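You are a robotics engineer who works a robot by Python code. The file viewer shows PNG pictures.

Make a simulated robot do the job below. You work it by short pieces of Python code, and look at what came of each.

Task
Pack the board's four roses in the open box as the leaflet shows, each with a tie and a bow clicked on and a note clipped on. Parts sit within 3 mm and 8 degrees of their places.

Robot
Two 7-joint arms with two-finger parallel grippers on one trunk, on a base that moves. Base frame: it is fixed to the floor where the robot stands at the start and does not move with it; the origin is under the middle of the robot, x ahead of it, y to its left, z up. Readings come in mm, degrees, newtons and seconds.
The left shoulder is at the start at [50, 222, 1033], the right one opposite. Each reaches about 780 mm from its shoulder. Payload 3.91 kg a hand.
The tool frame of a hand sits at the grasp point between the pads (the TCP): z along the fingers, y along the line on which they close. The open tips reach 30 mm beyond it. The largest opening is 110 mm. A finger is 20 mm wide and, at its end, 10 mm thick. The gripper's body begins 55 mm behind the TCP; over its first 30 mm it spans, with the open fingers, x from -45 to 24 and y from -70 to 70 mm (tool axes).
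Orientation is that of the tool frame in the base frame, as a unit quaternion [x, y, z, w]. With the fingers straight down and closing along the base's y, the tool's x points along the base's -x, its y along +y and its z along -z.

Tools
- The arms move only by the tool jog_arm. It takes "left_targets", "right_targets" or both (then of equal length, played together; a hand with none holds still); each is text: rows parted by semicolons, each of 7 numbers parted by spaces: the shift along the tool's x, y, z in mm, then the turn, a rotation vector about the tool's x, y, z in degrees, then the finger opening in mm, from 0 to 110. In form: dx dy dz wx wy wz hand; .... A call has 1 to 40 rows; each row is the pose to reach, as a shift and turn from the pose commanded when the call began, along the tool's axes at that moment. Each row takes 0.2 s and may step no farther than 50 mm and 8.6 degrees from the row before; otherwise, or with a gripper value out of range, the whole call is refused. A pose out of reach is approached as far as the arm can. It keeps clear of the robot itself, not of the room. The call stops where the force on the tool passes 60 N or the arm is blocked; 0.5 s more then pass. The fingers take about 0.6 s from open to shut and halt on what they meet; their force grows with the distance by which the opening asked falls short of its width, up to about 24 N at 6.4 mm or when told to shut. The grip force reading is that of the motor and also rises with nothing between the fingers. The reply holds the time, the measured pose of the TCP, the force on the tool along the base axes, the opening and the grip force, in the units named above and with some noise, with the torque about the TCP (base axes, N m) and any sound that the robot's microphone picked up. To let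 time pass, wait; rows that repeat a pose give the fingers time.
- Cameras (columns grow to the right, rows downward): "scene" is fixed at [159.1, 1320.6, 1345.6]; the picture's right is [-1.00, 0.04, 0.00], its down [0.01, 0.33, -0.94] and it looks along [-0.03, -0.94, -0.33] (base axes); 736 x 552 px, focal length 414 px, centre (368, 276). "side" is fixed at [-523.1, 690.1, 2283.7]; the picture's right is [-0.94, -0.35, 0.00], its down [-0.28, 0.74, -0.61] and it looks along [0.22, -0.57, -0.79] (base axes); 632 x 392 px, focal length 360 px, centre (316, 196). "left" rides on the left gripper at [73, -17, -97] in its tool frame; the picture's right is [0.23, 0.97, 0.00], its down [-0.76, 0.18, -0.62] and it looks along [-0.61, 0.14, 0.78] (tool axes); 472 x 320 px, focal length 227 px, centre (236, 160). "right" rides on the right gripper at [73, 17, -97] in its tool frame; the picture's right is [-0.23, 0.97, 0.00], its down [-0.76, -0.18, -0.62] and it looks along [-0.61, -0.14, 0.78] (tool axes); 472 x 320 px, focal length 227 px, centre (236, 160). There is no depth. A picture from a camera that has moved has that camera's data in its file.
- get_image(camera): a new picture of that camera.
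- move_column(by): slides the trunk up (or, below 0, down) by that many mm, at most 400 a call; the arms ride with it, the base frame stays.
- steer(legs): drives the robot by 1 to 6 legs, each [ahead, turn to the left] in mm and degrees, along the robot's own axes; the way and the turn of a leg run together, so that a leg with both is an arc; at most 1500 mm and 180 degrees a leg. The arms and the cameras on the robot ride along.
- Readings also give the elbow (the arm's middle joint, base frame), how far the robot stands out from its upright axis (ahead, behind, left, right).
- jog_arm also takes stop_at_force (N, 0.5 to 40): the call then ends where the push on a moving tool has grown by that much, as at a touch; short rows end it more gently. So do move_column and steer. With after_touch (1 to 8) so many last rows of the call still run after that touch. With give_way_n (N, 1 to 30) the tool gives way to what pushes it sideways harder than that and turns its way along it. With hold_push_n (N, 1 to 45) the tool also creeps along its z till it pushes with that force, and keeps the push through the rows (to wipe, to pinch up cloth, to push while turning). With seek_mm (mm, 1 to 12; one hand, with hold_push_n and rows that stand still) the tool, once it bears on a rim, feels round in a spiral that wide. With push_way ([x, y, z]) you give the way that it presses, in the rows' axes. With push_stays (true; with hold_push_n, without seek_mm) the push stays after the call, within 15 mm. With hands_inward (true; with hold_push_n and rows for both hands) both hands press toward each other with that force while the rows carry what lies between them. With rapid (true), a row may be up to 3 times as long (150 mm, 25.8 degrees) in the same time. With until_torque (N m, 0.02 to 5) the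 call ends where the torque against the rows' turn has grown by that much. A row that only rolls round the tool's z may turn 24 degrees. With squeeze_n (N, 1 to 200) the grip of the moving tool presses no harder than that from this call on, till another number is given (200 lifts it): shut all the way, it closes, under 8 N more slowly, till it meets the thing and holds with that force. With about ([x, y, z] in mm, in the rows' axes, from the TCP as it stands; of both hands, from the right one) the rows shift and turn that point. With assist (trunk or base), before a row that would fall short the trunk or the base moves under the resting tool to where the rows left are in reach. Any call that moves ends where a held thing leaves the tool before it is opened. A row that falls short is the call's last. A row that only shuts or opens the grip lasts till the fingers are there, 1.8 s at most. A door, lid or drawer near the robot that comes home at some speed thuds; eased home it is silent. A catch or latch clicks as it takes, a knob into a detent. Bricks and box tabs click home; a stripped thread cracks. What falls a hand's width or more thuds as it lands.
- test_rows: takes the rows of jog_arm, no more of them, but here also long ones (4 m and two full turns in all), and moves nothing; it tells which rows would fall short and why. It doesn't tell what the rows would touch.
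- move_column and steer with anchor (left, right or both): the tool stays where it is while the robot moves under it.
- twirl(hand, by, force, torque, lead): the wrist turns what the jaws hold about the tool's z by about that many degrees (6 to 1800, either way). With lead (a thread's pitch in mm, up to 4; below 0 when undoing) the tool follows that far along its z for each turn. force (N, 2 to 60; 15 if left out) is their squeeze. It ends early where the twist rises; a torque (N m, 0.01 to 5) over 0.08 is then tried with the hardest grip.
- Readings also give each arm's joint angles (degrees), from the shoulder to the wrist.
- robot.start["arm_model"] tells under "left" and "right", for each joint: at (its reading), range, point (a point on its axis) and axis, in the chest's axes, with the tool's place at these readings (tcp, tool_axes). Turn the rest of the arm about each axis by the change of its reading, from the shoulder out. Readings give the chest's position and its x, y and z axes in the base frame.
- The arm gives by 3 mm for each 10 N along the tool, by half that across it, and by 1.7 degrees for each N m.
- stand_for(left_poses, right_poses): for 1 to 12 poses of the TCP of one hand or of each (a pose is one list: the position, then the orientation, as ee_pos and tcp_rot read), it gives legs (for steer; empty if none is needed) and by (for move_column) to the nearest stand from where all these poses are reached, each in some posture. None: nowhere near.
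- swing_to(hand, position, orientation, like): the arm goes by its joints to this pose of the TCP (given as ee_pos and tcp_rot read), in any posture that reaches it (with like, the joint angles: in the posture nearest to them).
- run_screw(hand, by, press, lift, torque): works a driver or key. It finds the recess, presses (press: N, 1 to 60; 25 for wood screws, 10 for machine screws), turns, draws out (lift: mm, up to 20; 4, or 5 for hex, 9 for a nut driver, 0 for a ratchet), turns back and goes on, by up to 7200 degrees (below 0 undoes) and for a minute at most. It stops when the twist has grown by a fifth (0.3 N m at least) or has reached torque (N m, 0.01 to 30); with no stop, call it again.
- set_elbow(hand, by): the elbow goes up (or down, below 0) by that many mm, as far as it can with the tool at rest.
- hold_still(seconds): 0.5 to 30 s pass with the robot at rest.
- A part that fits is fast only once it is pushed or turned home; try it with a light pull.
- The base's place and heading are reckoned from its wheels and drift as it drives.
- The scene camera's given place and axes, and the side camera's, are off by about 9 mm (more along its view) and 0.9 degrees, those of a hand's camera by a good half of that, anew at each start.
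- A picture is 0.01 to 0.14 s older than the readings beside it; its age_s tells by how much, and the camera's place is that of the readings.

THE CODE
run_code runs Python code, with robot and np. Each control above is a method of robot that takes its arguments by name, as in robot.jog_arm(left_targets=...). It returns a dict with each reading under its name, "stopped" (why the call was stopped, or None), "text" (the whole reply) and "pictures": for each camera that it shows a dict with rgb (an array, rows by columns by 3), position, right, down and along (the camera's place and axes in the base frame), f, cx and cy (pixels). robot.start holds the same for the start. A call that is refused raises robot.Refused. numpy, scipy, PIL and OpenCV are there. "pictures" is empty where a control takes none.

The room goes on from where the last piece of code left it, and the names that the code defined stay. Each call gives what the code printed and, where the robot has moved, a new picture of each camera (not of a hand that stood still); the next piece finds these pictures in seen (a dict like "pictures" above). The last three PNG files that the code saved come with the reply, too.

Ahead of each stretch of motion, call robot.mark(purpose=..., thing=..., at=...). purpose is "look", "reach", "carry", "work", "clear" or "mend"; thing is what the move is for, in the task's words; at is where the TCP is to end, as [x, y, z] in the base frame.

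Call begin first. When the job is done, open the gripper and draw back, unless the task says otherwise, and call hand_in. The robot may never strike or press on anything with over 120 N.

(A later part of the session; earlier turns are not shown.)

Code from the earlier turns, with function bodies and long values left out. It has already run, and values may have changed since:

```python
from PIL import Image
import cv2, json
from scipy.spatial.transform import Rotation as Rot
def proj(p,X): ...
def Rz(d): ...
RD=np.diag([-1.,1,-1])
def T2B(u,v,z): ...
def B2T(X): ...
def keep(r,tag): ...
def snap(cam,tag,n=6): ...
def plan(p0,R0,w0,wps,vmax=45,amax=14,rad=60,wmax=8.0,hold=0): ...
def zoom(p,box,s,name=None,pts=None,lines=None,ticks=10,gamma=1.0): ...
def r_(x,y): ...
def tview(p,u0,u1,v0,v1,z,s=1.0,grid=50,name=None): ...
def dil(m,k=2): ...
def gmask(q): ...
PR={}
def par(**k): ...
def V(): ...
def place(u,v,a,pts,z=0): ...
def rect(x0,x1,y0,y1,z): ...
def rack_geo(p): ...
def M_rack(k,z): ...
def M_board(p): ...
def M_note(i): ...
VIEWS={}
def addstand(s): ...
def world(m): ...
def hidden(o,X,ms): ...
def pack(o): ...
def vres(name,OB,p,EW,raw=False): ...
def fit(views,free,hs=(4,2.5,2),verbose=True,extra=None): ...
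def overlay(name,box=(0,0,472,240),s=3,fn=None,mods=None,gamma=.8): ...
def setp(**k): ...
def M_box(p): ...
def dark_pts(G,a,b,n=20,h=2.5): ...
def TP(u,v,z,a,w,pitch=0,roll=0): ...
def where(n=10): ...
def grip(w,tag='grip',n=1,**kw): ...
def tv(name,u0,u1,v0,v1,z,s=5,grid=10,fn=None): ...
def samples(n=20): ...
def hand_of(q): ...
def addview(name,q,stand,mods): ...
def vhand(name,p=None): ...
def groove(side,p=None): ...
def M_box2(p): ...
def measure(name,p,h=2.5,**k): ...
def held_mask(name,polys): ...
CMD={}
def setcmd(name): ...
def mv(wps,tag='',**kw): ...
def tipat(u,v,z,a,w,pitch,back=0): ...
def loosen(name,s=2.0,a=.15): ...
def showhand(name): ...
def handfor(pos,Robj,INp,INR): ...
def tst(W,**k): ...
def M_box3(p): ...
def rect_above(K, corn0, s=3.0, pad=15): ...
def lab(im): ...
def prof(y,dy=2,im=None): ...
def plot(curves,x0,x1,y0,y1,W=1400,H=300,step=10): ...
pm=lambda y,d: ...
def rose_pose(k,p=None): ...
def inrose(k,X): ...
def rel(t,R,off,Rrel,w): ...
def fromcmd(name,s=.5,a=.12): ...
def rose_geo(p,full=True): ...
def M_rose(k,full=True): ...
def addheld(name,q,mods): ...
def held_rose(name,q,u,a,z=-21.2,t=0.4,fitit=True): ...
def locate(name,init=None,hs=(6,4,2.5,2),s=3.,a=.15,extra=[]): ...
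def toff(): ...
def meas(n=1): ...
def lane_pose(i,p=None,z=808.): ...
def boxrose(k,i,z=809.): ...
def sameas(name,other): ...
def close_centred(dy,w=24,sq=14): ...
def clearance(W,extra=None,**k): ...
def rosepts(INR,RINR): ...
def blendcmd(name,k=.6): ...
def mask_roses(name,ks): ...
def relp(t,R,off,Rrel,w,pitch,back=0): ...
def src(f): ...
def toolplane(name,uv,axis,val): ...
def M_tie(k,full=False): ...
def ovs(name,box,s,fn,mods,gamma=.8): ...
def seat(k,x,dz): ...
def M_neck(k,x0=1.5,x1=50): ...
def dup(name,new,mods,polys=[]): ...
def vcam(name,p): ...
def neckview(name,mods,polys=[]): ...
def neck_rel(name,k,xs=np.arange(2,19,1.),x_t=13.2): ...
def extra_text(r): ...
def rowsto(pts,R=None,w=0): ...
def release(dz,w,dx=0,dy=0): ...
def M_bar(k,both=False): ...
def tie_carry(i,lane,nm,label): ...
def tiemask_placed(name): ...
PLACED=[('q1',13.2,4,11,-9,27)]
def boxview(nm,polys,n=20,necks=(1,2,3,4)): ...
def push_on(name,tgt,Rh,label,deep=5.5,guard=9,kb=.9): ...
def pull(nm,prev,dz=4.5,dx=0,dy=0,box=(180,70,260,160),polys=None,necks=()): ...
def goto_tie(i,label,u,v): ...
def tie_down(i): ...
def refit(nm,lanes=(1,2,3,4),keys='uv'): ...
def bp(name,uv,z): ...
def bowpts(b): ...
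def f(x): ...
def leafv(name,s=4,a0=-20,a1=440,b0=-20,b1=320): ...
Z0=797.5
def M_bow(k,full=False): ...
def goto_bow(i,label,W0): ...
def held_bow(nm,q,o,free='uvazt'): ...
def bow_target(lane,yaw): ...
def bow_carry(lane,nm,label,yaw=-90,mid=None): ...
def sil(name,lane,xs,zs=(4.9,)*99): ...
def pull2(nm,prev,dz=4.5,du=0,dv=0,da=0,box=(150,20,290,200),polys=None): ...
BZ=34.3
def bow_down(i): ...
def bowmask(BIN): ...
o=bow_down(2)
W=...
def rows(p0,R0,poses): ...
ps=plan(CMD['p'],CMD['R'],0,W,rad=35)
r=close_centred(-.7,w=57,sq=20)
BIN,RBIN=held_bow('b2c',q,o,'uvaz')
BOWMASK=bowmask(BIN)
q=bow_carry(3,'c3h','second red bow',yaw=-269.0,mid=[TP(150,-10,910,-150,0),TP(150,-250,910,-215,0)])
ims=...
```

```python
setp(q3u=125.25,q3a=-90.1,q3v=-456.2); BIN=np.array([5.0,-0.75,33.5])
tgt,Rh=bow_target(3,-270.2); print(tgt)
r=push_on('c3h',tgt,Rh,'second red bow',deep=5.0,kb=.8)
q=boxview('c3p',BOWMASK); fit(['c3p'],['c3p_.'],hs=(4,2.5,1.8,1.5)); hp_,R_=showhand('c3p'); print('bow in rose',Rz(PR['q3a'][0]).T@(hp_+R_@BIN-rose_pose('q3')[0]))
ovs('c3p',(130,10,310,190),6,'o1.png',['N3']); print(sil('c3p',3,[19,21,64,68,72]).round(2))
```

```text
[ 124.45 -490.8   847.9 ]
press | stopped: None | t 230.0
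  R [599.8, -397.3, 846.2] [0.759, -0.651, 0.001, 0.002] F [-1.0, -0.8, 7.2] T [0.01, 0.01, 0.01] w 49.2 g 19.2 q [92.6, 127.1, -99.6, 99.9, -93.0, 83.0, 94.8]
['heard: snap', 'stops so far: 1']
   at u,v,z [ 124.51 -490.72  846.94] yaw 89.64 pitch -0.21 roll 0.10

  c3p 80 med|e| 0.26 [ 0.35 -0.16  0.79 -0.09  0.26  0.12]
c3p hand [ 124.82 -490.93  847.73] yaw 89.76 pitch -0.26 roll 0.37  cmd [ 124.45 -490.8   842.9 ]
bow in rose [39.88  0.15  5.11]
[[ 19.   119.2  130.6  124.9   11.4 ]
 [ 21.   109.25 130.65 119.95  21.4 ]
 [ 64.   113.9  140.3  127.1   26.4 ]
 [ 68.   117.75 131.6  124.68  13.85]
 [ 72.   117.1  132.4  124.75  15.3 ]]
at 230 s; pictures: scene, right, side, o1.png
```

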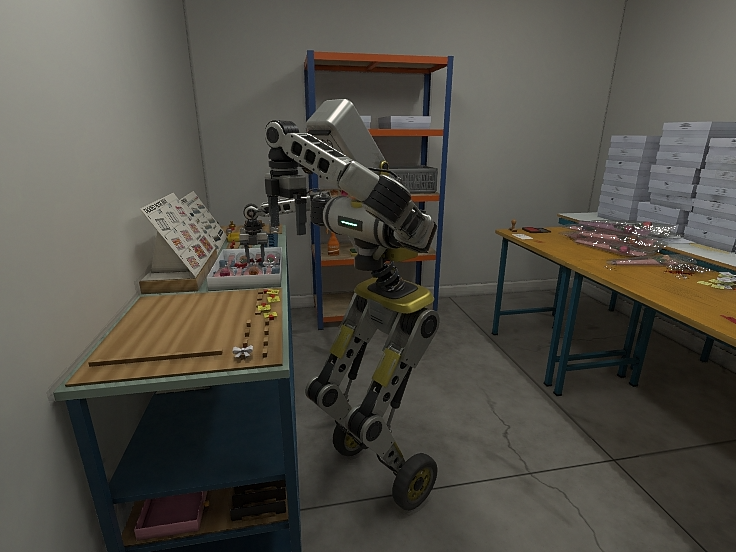

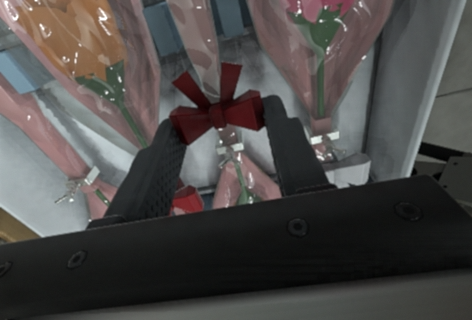

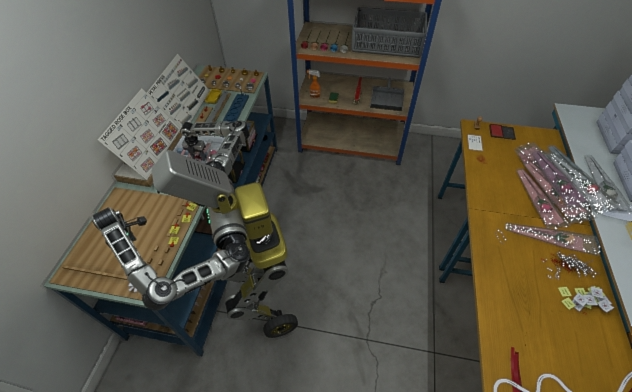

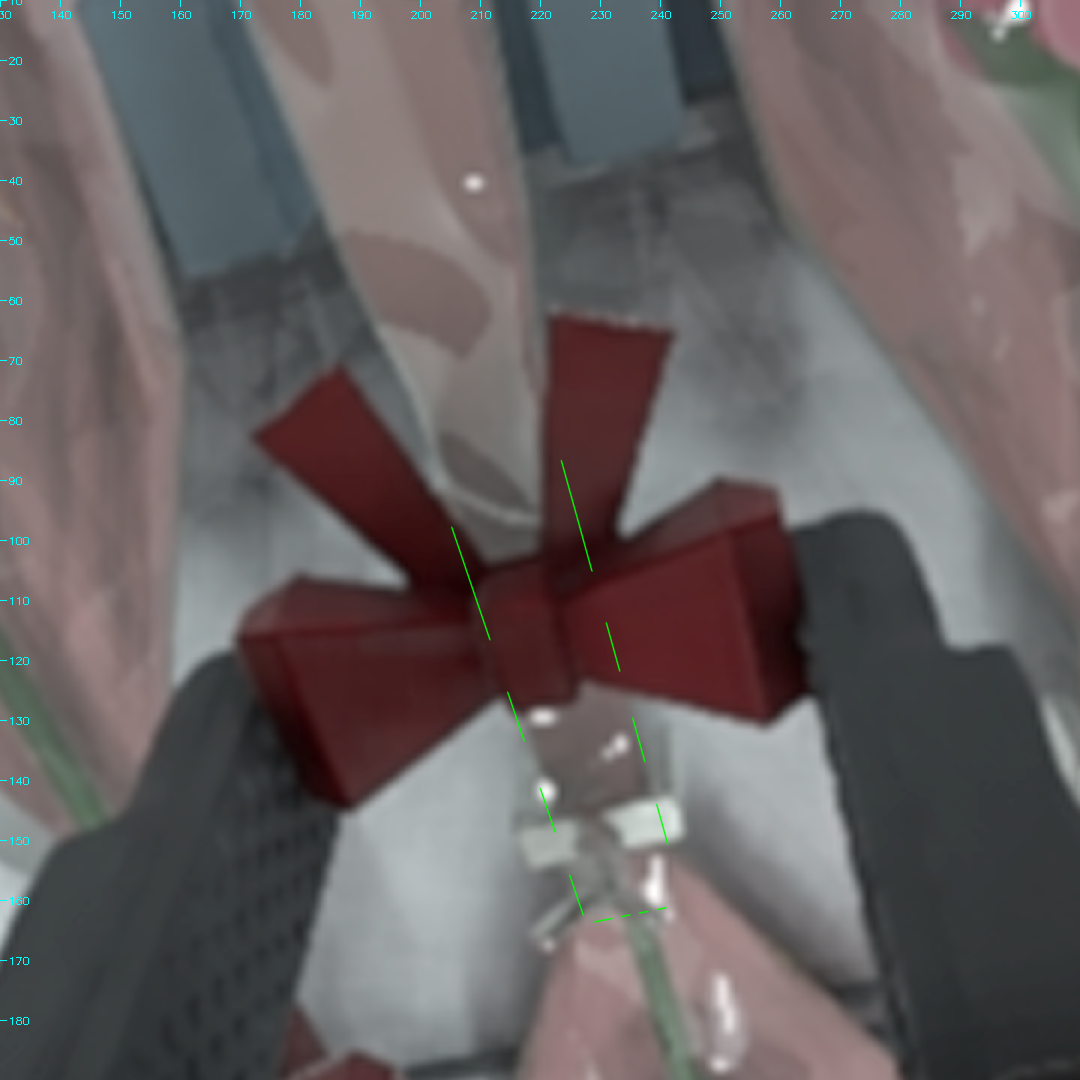

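```python
pull2('c3u','c3p',dz=8.3,du=-1.6,dv=-.5,da=0.1,box=(150,10,290,190)); print(sil('c3u',3,[19,20,68,72]).round(2))
```

```text
pull | stopped: None | t 230.9
  R [599.1, -398.7, 851.1] [0.76, -0.65, 0.0, 0.003] F [-0.3, 0.3, -0.9] T [-0.04, 0.0, 0.03] w 49.2 g 19.4 q [92.2, 127.5, -98.7, 100.3, -92.7, 83.7, 94.7]
['stops so far: 1']

  c3u 87 med|e| 0.27 [ 0.05  0.41  0.66 -0.07  0.25  0.08]
c3u hand [ 122.99 -492.03  851.37] yaw 89.75 pitch -0.30 roll 0.51  cmd [ 122.85 -491.3   851.2 ]
[[ 19.   117.9  129.45 123.68  11.55]
 [ 20.   109.25 129.5  119.38  20.25]
 [ 68.   116.25 130.4  123.33  14.15]
 [ 72.   115.6  131.2  123.4   15.6 ]]
at 231 s; pictures: scene, right, side, o1.png
```

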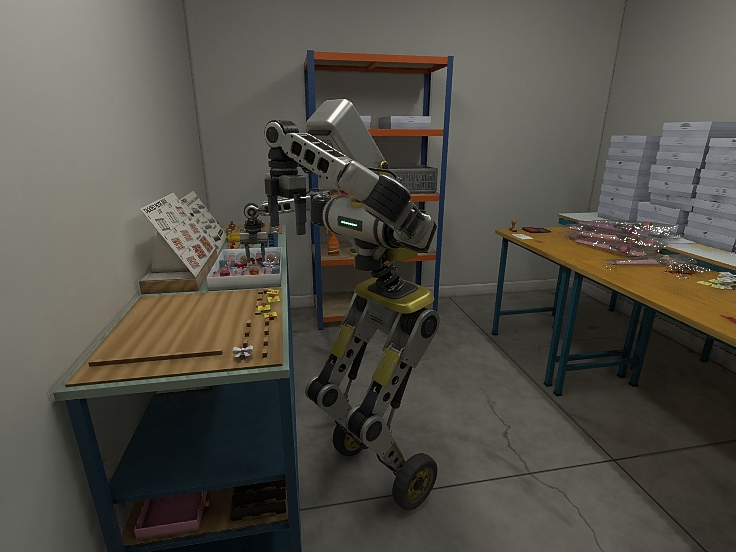

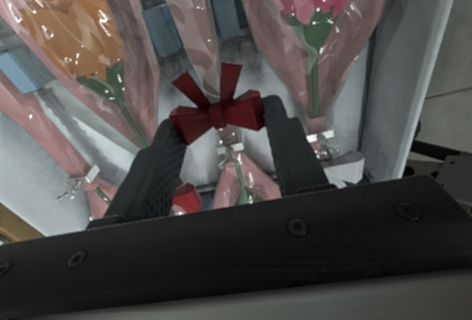

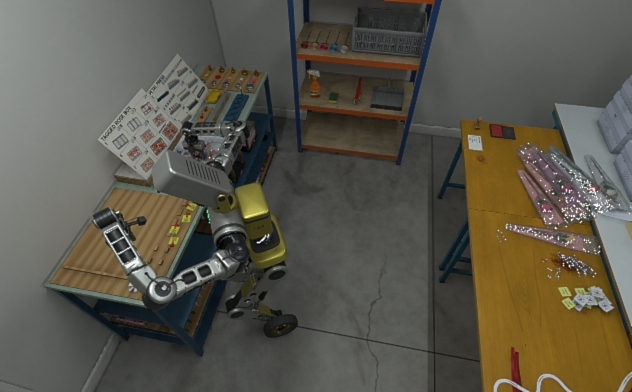

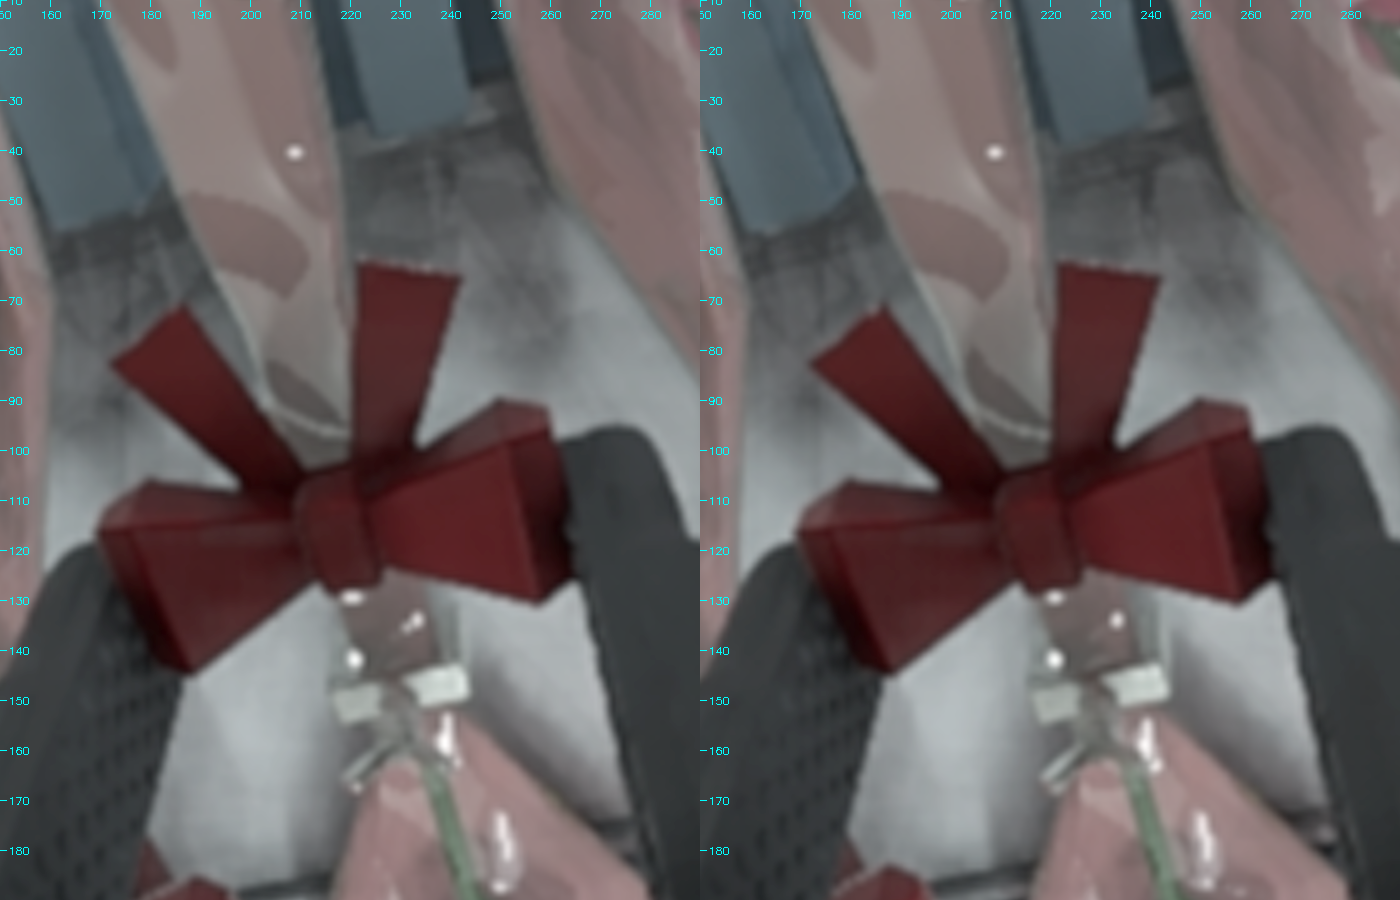

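```python
robot.mark(purpose='clear',thing='second red bow',at=[float(x) for x in CMD['p']+[0,0,60]])
release(3.9,54.6,dx=0,dy=0); PLACED.append(('q3',48,21,27,-9,21)); setp(q3u=123.1,q3a=-90.1,q3v=-456.8)
q=boxview('c3o',[],12); fit(['c3o'],['c3o_.'],hs=(4,2.5,1.8,1.5)); showhand('c3o'); print(sil('c3o',3,[68,72]).round(2))
ims=[tv(n,35,215,-550,-460,809,s=4,grid=10) for n in('c3h','c3p','c3o')]; Image.fromarray(np.hstack(ims)).save('o2.png')
CMD['p']=CMD['p']*.3+.7*T2B(*vhand('c3o')[0]); here=B2T(CMD['p'])
def goto_bow(i,label,W0,da=0):
    p=V(); u,v,a=p['b%du'%i],p['b%dv'%i]-4,p['b%da'%i]-180+da
    W=W0+[TP(u+2,v-3,895,a,62),TP(u,v,Z0+BZ+21,a,62)]
    assert clearance(W)>10 and tst(W,rad=40)
    robot.mark(purpose='reach',thing=label,at=[float(x) for x in T2B(u,v,Z0+BZ)])
    r=mv(W,'to bow',rad=40); nm='b%dh'%i
    q=snap('right',nm,16); addview(nm,q,'s3',['board','b%d'%i,'k%dE'%i]); loosen(nm,1.5,.1)
    fit([nm],[nm+'_.'],hs=(4,2.5,1.5,1.5)); showhand(nm)
    ovs(nm,(100,20,320,190),5,'o1.png',['b%d'%i,'k%dE'%i])
goto_bow(3,'second white bow',[TP(here[0],here[1],897,-270.1,55),TP(150,-250,908,-215,58),TP(150,10,905,-150,60)],da=-1.4)
```

```text
release | stopped: None | t 231.8
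  R [599.2, -398.7, 847.8] [0.76, -0.65, 0.002, 0.001] F [0.1, -0.3, -0.1] T [0.0, -0.01, 0.01] w 54.0 g 0.0 q [92.2, 127.6, -99.4, 100.3, -92.9, 82.8, 94.6]
['right_mean force: [-0.09, 0.06, 0.01]', 'stops so far: 1']

  c3o 90 med|e| 0.28 [-0.18  0.49  0.04 -0.11  0.24  0.12]
c3o hand [ 122.65 -491.8   847.73] yaw 89.86 pitch -0.26 roll 0.23  cmd [ 122.85 -491.3   847.3 ]
[[ 68.   116.1  129.9  123.    13.8 ]
 [ 72.   115.3  130.75 123.03  15.45]]
28 every row is in reach
to bow | stopped: None | t 237.9
  R [462.5, 345.3, 850.9] [0.652, 0.758, -0.001, 0.002] F [-0.4, 0.4, 0.2] T [-0.01, 0.01, -0.01] w 61.8 g 0.1 q [84.9, -0.4, -90.5, 58.8, -94.3, 87.2, 1.3]
   ["right joints allow a turn about the tool's z of: [170.0, -170.0]", 'stops so far: 1']
   at u,v,z [109.56 268.18 851.44] yaw -90.56 pitch 0.20 roll 0.12

  b3h 156 med|e| 0.22 [ 1.57  1.03 -0.34 -0.    0.06 -0.05]
b3h hand [111.27 268.94 851.09] yaw -90.61 pitch 0.19 roll 0.06  cmd [106.  267.  852.8]
at 238 s; pictures: scene, right, side, o2.png, o1.png
```

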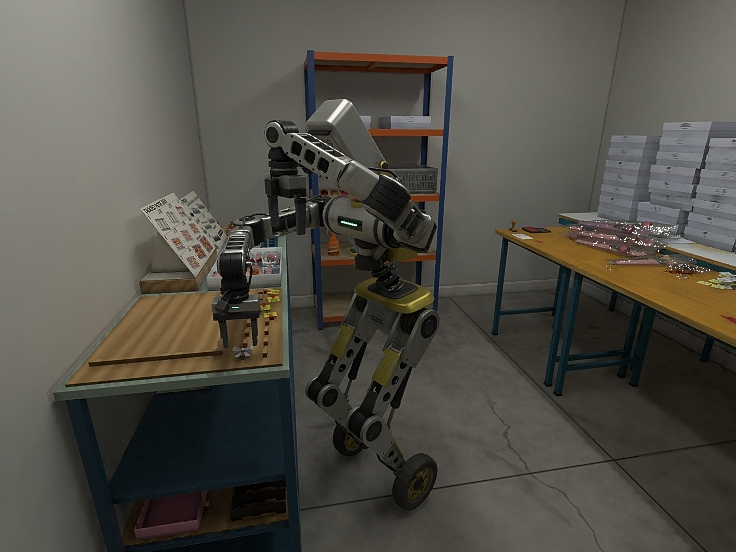

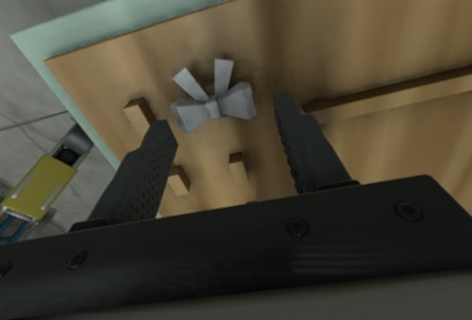

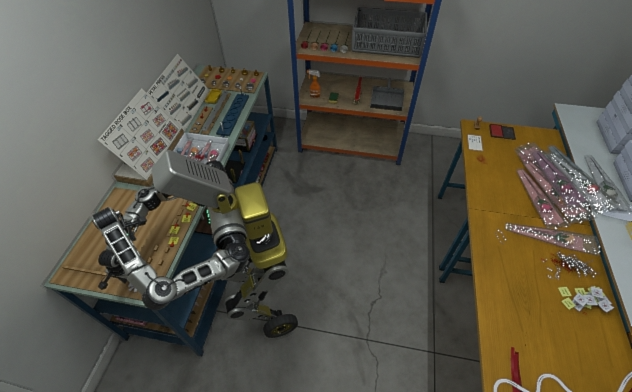

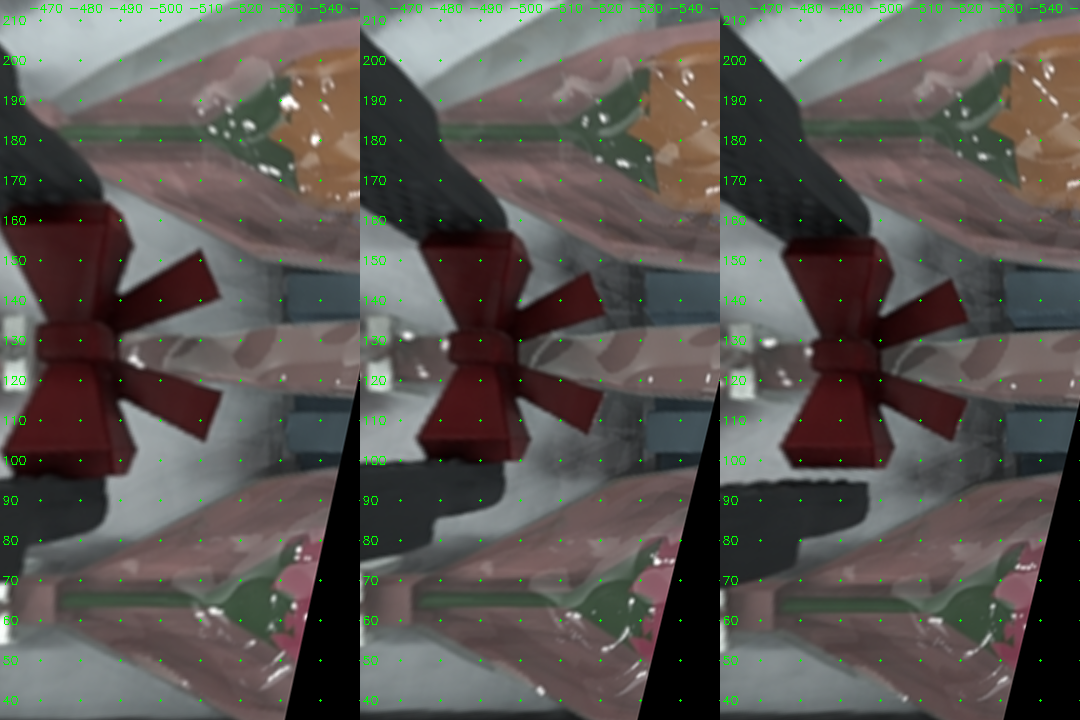

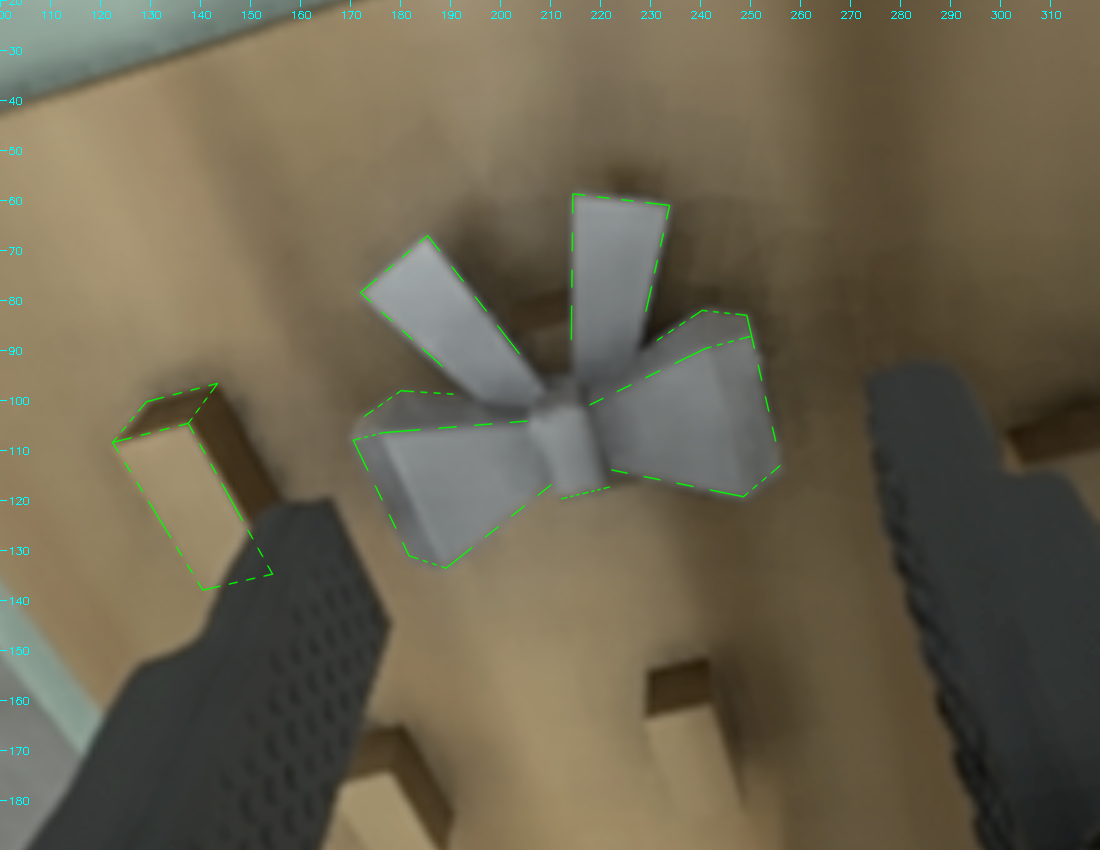

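```python
def green(name,u0,vs,z=809.):
    p=V(); c=vcam(name,p); G=VIEWS[name]['G']; g=((G[...,1]-G[...,0])/(G.mean(2)+10)).astype(np.float32); out=[]
    for v_ in vs:
        us=u0+np.arange(-7,7,.05); uv=(proj(c,np.c_[us,np.full(len(us),v_),np.full(len(us),z)])-.5).astype(np.float32)
        v=cv2.remap(g,uv[None,:,0],uv[None,:,1],cv2.INTER_LINEAR)[0]; w=np.clip(v-(v.max()+np.median(v))/2,0,None); out.append(w@us/max(w.sum(),1e-9))
    return np.array(out)
for n in('c3h','c3p','c3u','c3o'):
    print(n,vhand(n)[0].round(1),'rose4',green(n,64.5,[-485,-490,-495,-500]).round(2),'rose2',green(n,181.5,[-490,-495,-500]).round(2))
for n in('c2h','c2p','c2u','c2o'):
    print(n,vhand(n)[0].round(1),'rose3',green(n,124.5,[-445,-440,-435,-430]).round(2),'rose1',green(n,238.5,[-450,-445,-440,-430]).round(2))
a=zoom(VIEWS['c3u']['q'],(90,0,380,200),2.4,None,gamma=.8,ticks=20); b=zoom(VIEWS['c3o']['q'],(90,0,380,200),2.4,None,gamma=.8,ticks=20); Image.fromarray(np.hstack([a,b])).save('o2.png')
```

```text
c3h [ 122.  -491.6  871.8] rose4 [65.02 65.05 65.12 65.11] rose2 [181.66 181.53 181.58]
c3p [ 124.8 -490.9  847.7] rose4 [65.03 65.11 65.13 65.05] rose2 [181.65 181.78 181.8 ]
c3u [ 123.  -492.   851.4] rose4 [65.03 65.1  65.18 65.08] rose2 [181.83 181.79 181.84]
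c3o [ 122.7 -491.8  847.7] rose4 [63.66 63.66 63.69 63.71] rose2 [182.71 182.69 182.94]
c2h [ 179.4 -447.   869.3] rose3 [125.4  125.38 125.37 125.33] rose1 [238.56 238.58 238.47 238.36]
c2p [ 179.6 -444.9  847.4] rose3 [124.99 125.13 125.18 125.18] rose1 [238.66 238.59 238.48 238.46]
c2u [ 181.2 -445.1  853.2] rose3 [125.28 125.21 125.24 125.29] rose1 [238.63 238.62 238.54 238.53]
c2o [ 181.1 -445.8  848.8] rose3 [124.68 124.8  124.82 124.77] rose1 [238.61 238.67 238.57 238.5 ]
at 238 s; pictures: o2.png
```

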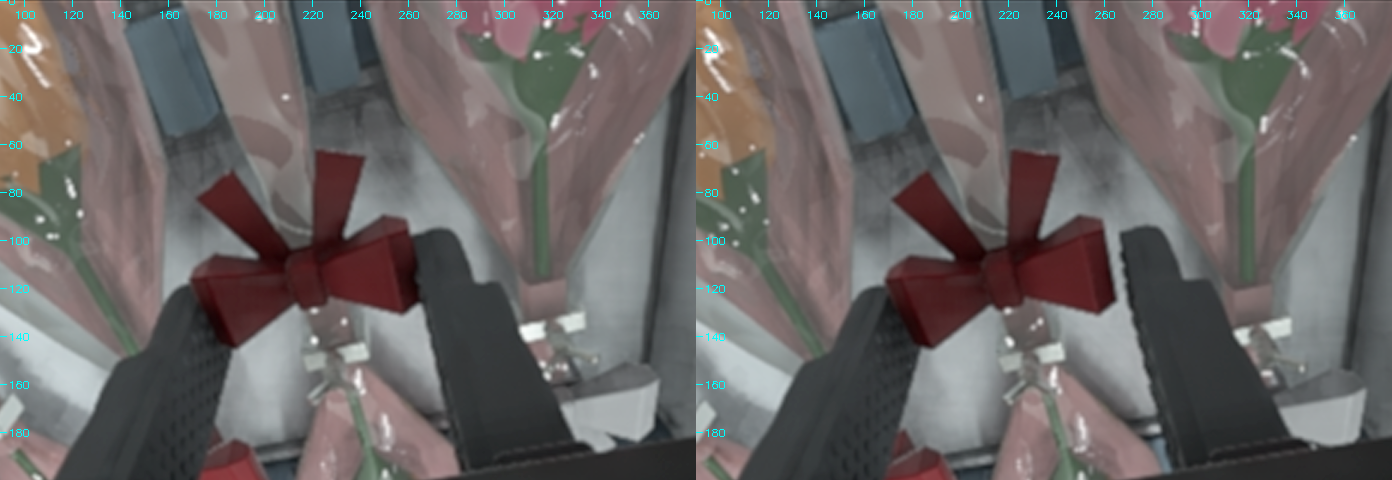

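```python
setp(q2u=182.3,q4u=63.7); BOFF=6.0; BZ=35.0
def bow_down(i,kb=.85):
    p=V(); nm='b%dh'%i; blendcmd(nm,kb); u,v,a=p['b%du'%i],p['b%dv'%i],p['b%da'%i]-180; h=B2T(CMD['p'])
    G_=TP(u+.2+BOFF*.015,v-BOFF,Z0+BZ,a,59); r=mv([TP(u+.3,v-BOFF,h[2]-6,a,61),G_],'down',vmax=12,amax=8); g='b%dg'%i
    q=snap('right',g,16); addview(g,q,'s3',VIEWS[nm]['mods']); loosen(g,1.5,.08)
    fit([nm,g],['b%d[uva]'%i,'b%d[hg]_.'%i],hs=(3,2,1.5,1.5)); hp_,R_=showhand(g); t,R=rose_pose('b%d'%i); o=R_.T@(t-hp_); print('bow in hand',o,Rot.from_matrix(RD@R_.T@R).as_euler('ZYX',degrees=True))
    ovs(g,(130,40,310,180),6,'o1.png',['b%d'%i]); return o
o=bow_down(3)
```

```text
down | stopped: None | t 238.9
  R [459.3, 340.6, 832.8] [0.644, 0.765, 0.0, 0.002] F [0.1, -0.4, 0.1] T [0.01, 0.04, -0.04] w 59.0 g 0.1 q [83.2, 0.5, -91.5, 60.9, -95.4, 85.5, 1.4]
   ["right joints allow a turn about the tool's z of: [170.0, -170.0]", 'stops so far: 1']
   at u,v,z [104.68 263.48 832.83] yaw -89.36 pitch 0.17 roll 0.19
b3u=105.52(0.13) b3v=271.15(0.09) b3a=90.95(0.13)
  b3h 156 med|e| 0.17 [ 1.    0.88 -0.92  0.    0.02  0.  ]
  b3g 173 med|e| 0.20 [ 1.08  0.81 -0.38  0.    0.02 -0.  ]
b3g hand [105.88 264.11 832.44] yaw -89.37 pitch 0.17 roll 0.17  cmd [106.29 265.   832.5 ]
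bow in hand [ 7.14 -0.38 34.92] [-179.68   -0.17    0.17]
at 239 s; pictures: scene, right, side, o1.png
```

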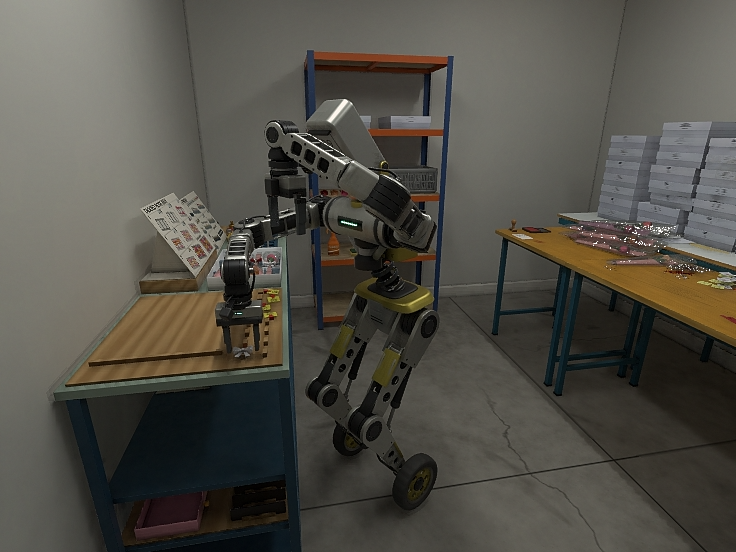

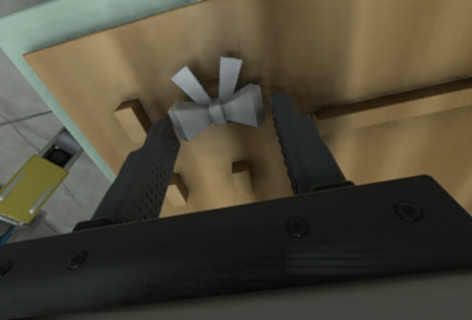

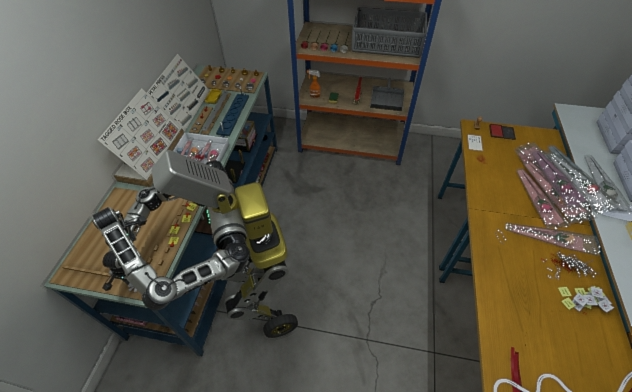

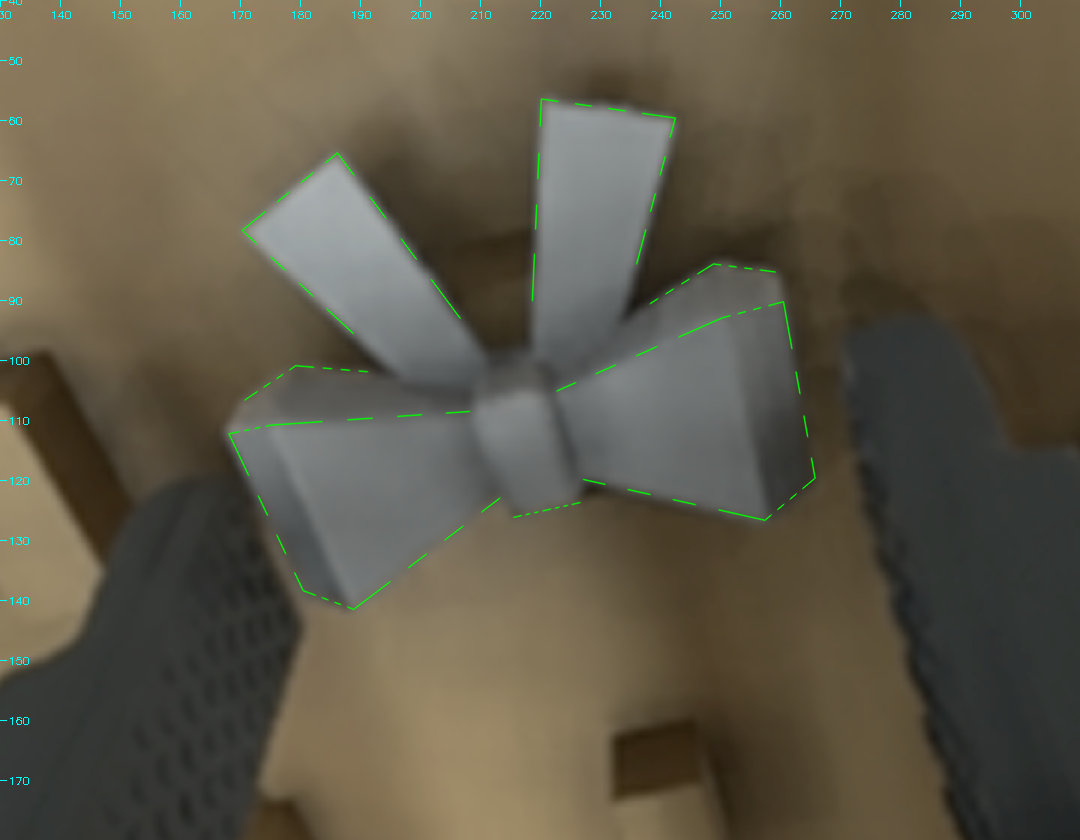

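```python
r=grip(0,'grip b3',n=1,squeeze_n=22); assert 46<r['right_width']<52
q=snap('right','b3c',12); BIN,RBIN=held_bow('b3c',q,o,'uvaz'); print(BIN); BOWMASK=bowmask(BIN); assert abs(BIN[0]-7.1)<1.5
setp(q1u=238.7,q1v=-456.3,q1a=-89.8)
q=bow_carry(1,'c1h','second white bow',yaw=-269.0,mid=[TP(160,30,910,-150,0),TP(190,-230,910,-215,0)])
BIN2,RB2=held_bow('c1t',q,BIN,'uva'); ovs('c1t',(130,10,310,190),6,'o2.png',['H'])
print(sil('c1h',1,np.arange(60,78,3.)).round(2)); print(green('c1h',238.5,[-450,-445,-440]),green('c1h',182,[-485,-490,-500]))
tv('c1h',224,252,-495,-445,817.3,s=14,grid=5,fn='o3.png');
```

```text
grip b3 | stopped: None | t 239.8
  R [459.2, 340.6, 832.6] [0.643, 0.766, 0.001, 0.002] F [0.0, 1.0, 0.2] T [0.0, -0.04, 0.06] w 49.2 g 23.7 q [83.2, 0.5, -91.5, 60.9, -95.4, 85.5, 1.4]
Hu=-7.09(0.11) Hv=-0.60(0.09) Ha=180.34(0.16) Hz=-34.51(0.28)
  b3c 68 med|e| 0.20 [0. 0. 0. 0. 0. 0.]
[ 7.09 -0.6  34.51]
clear 55.11742162190579
28 every row is in reach
carry | stopped: None | t 245.9
  R [708.4, -379.4, 871.4] [0.767, -0.642, 0.002, 0.0] F [0.2, -0.8, -0.5] T [-0.01, 0.02, 0.04] w 49.2 g 23.6 q [88.7, 106.2, -93.2, 76.2, -88.7, 85.6, 90.3]
   ["right joints allow a turn about the tool's z of: [80.0, -260.0]", 'stops so far: 1']
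   at u,v,z [ 233.36 -490.6   871.06] yaw 90.97 pitch -0.17 roll -0.08

  c1h 90 med|e| 0.39 [ 1.36 -0.36 -1.34  0.07  0.14 -0.02]
c1h hand [ 234.65 -491.17  869.71] yaw 90.95 pitch -0.08 roll 0.04  cmd [ 238.11 -488.82  871.91]
Hu=-6.93(0.05) Hv=-0.67(0.09) Ha=180.03(0.16)
  c1t 68 med|e| 0.33 [0. 0. 0. 0. 0. 0.]
[[ 60.   234.15 246.   240.08  11.85]
 [ 63.   233.95 246.5  240.23  12.55]
 [ 66.   233.4  247.4  240.4   14.  ]
 [ 69.   232.95 248.1  240.53  15.15]
 [ 72.   232.35 248.45 240.4   16.1 ]
 [ 75.   232.05 248.9  240.48  16.85]]
[239.48 239.54 239.5 ] [183.34 183.31 183.27]
at 246 s; pictures: scene, right, side, o1.png, o2.png, o3.png
```

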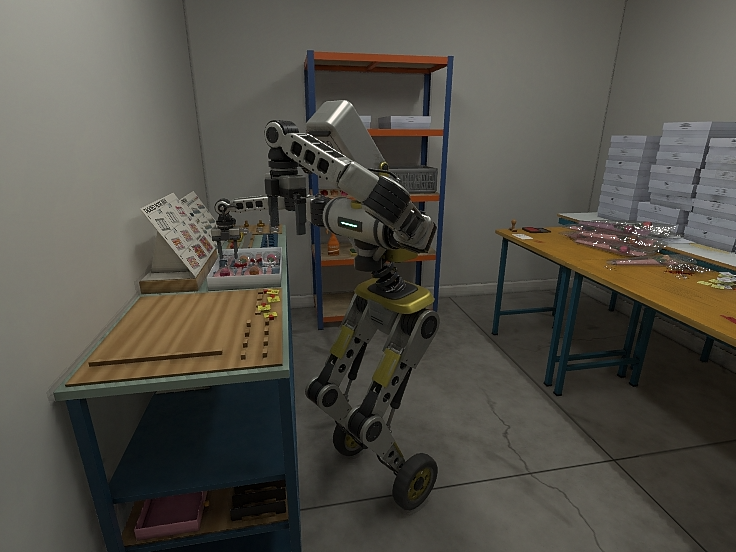

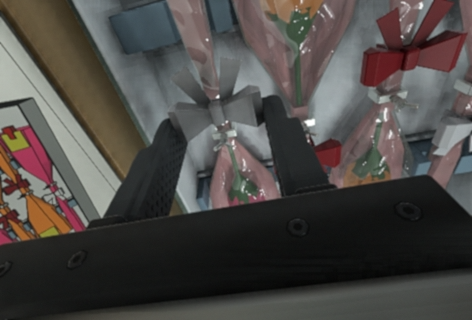

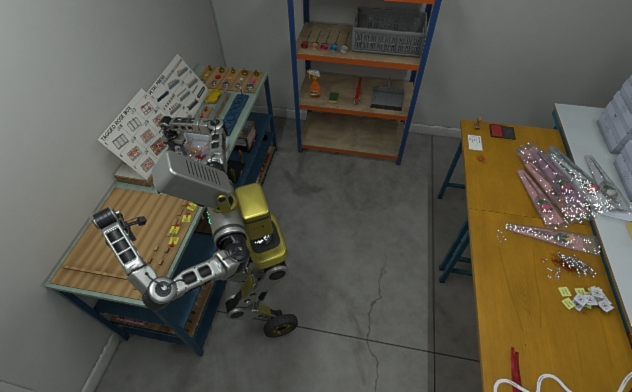

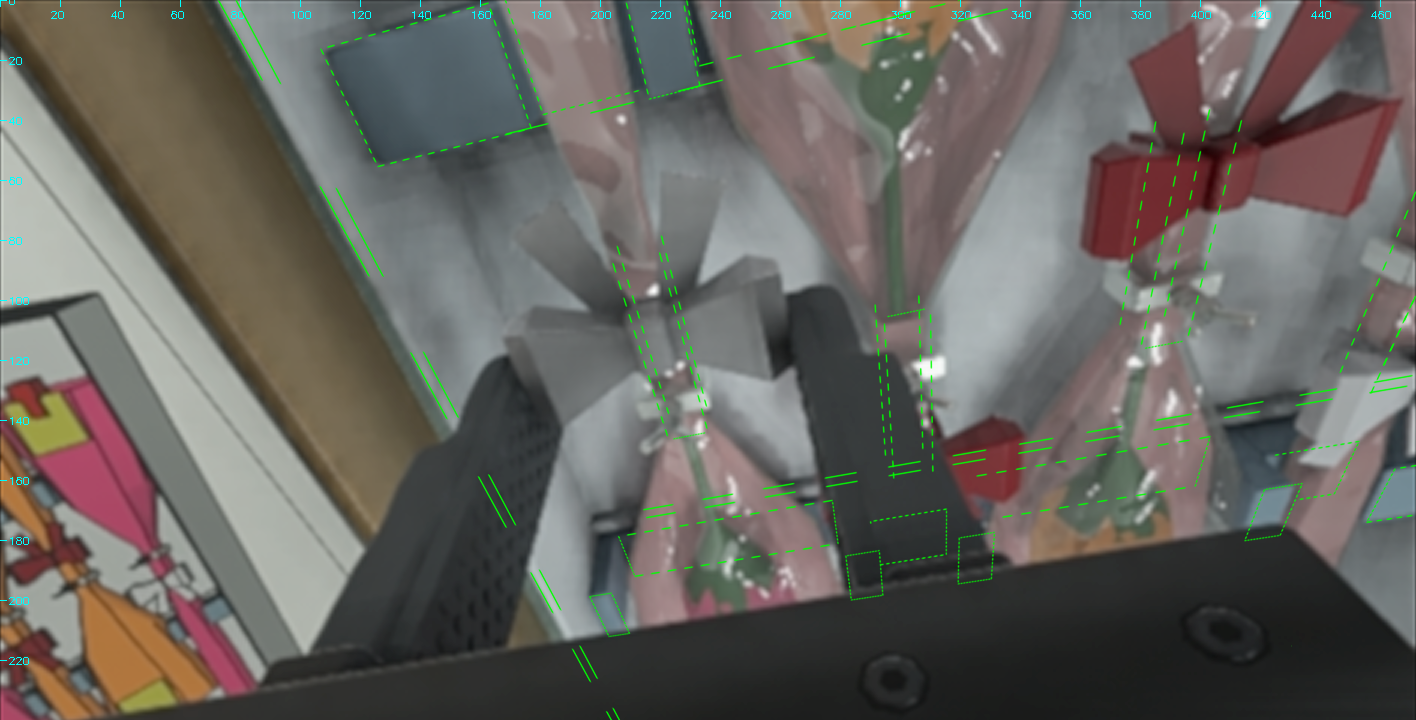

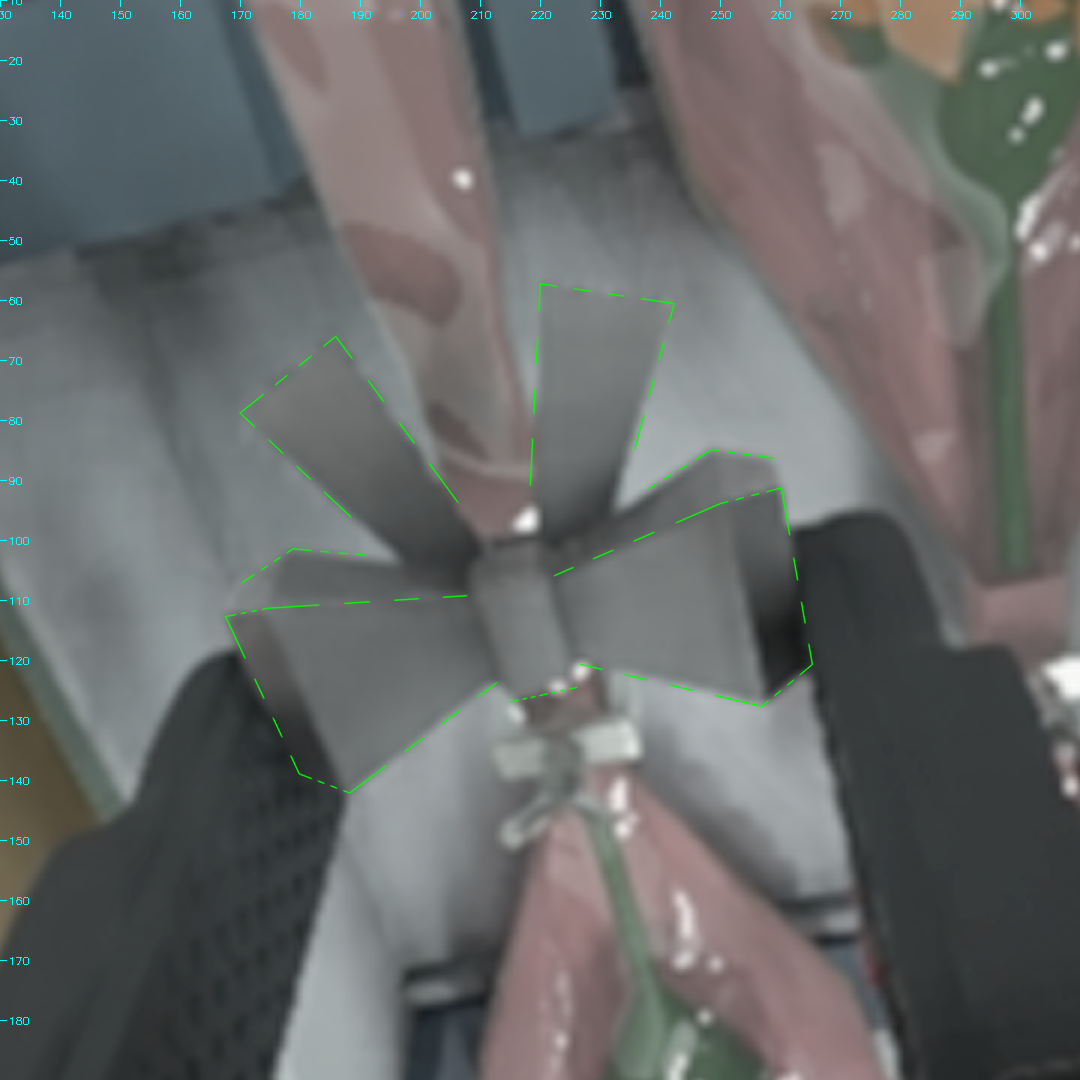

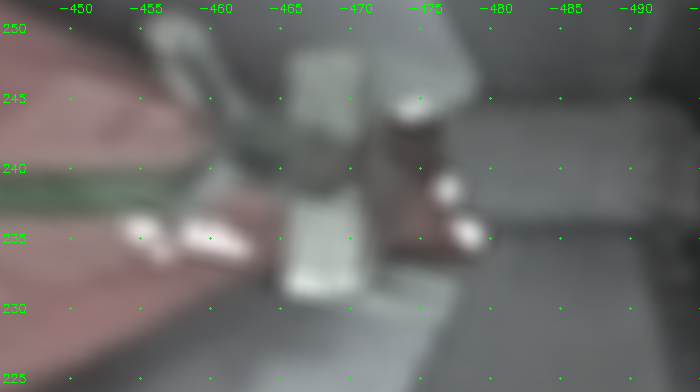

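```python
setp(q1u=239.55,q1a=-89.35,q1v=-455.9); BIN=np.array([7.0,-0.65,34.6])
tgt,Rh=bow_target(1,-269.5); print(tgt)
def push_on(name,tgt,Rh,label,deep=5.5,guard=9,kb=.9):
    blendcmd(name,kb); h=B2T(CMD['p'])[2]-tgt[2]
    dzs=[h-1.5,h-4]+[d for d in (15.5,13.5,11.5,9,6.5,4,2,0,-1.5,-3,-4.3) if d<h-5.5]+[-deep]
    pts=[tgt+[0,0,dz] for dz in dzs]
    robot.mark(purpose='work',thing=label,at=[float(x) for x in T2B(*tgt)])
    r=robot.jog_arm(right_targets=rowsto(pts,Rh),stop_at_force=guard); keep(r,'press'); extra_text(r); where()
    if r['stopped']: CMD['p']=meas()[0]; CMD['R']=Rh
    else: CMD['p'],CMD['R']=T2B(*pts[-1]),Rh
    return r
r=push_on('c1h',tgt,Rh,'second white bow',deep=5.3,kb=.92)
q=boxview('c1p',BOWMASK); fit(['c1p'],['c1p_.'],hs=(4,2.5,1.8,1.5)); hp_,R_=showhand('c1p'); print('bow in rose',Rz(PR['q1a'][0]).T@(hp_+R_@BIN-rose_pose('q1')[0]))
ovs('c1p',(130,10,310,190),6,'o1.png',['N1']); print(sil('c1p',1,[19,21,68,72]).round(2),green('c1p',182,[-485,-490,-500]))
```

```text
[ 239.29 -488.5   849.  ]
press | stopped: None | t 248.6
  R [712.9, -376.4, 848.5] [0.765, -0.645, 0.001, 0.0] F [-0.5, 0.0, 4.3] T [-0.05, 0.02, 0.06] w 49.2 g 24.2 q [87.1, 104.8, -96.7, 75.1, -87.0, 81.0, 90.9]
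['heard: snap', 'stops so far: 1']
   at u,v,z [ 237.94 -488.45  848.47] yaw 90.52 pitch -0.15 roll -0.07

  c1p 84 med|e| 0.34 [-0.86  0.14  1.43  0.02 -0.03 -0.02]
c1p hand [ 237.11 -488.18  849.9 ] yaw 90.49 pitch -0.14 roll -0.10  cmd [ 239.29 -488.5   843.7 ]
bow in rose [39.34 -2.11  6.23]
[[ 19.   232.4  243.6  238.    11.2 ]
 [ 21.   232.35 243.85 238.1   11.5 ]
 [ 68.   231.15 245.75 238.45  14.6 ]
 [ 72.   230.6  246.65 238.63  16.05]] [180.92 180.98 180.97]
at 249 s; pictures: scene, right, side, o1.png
```

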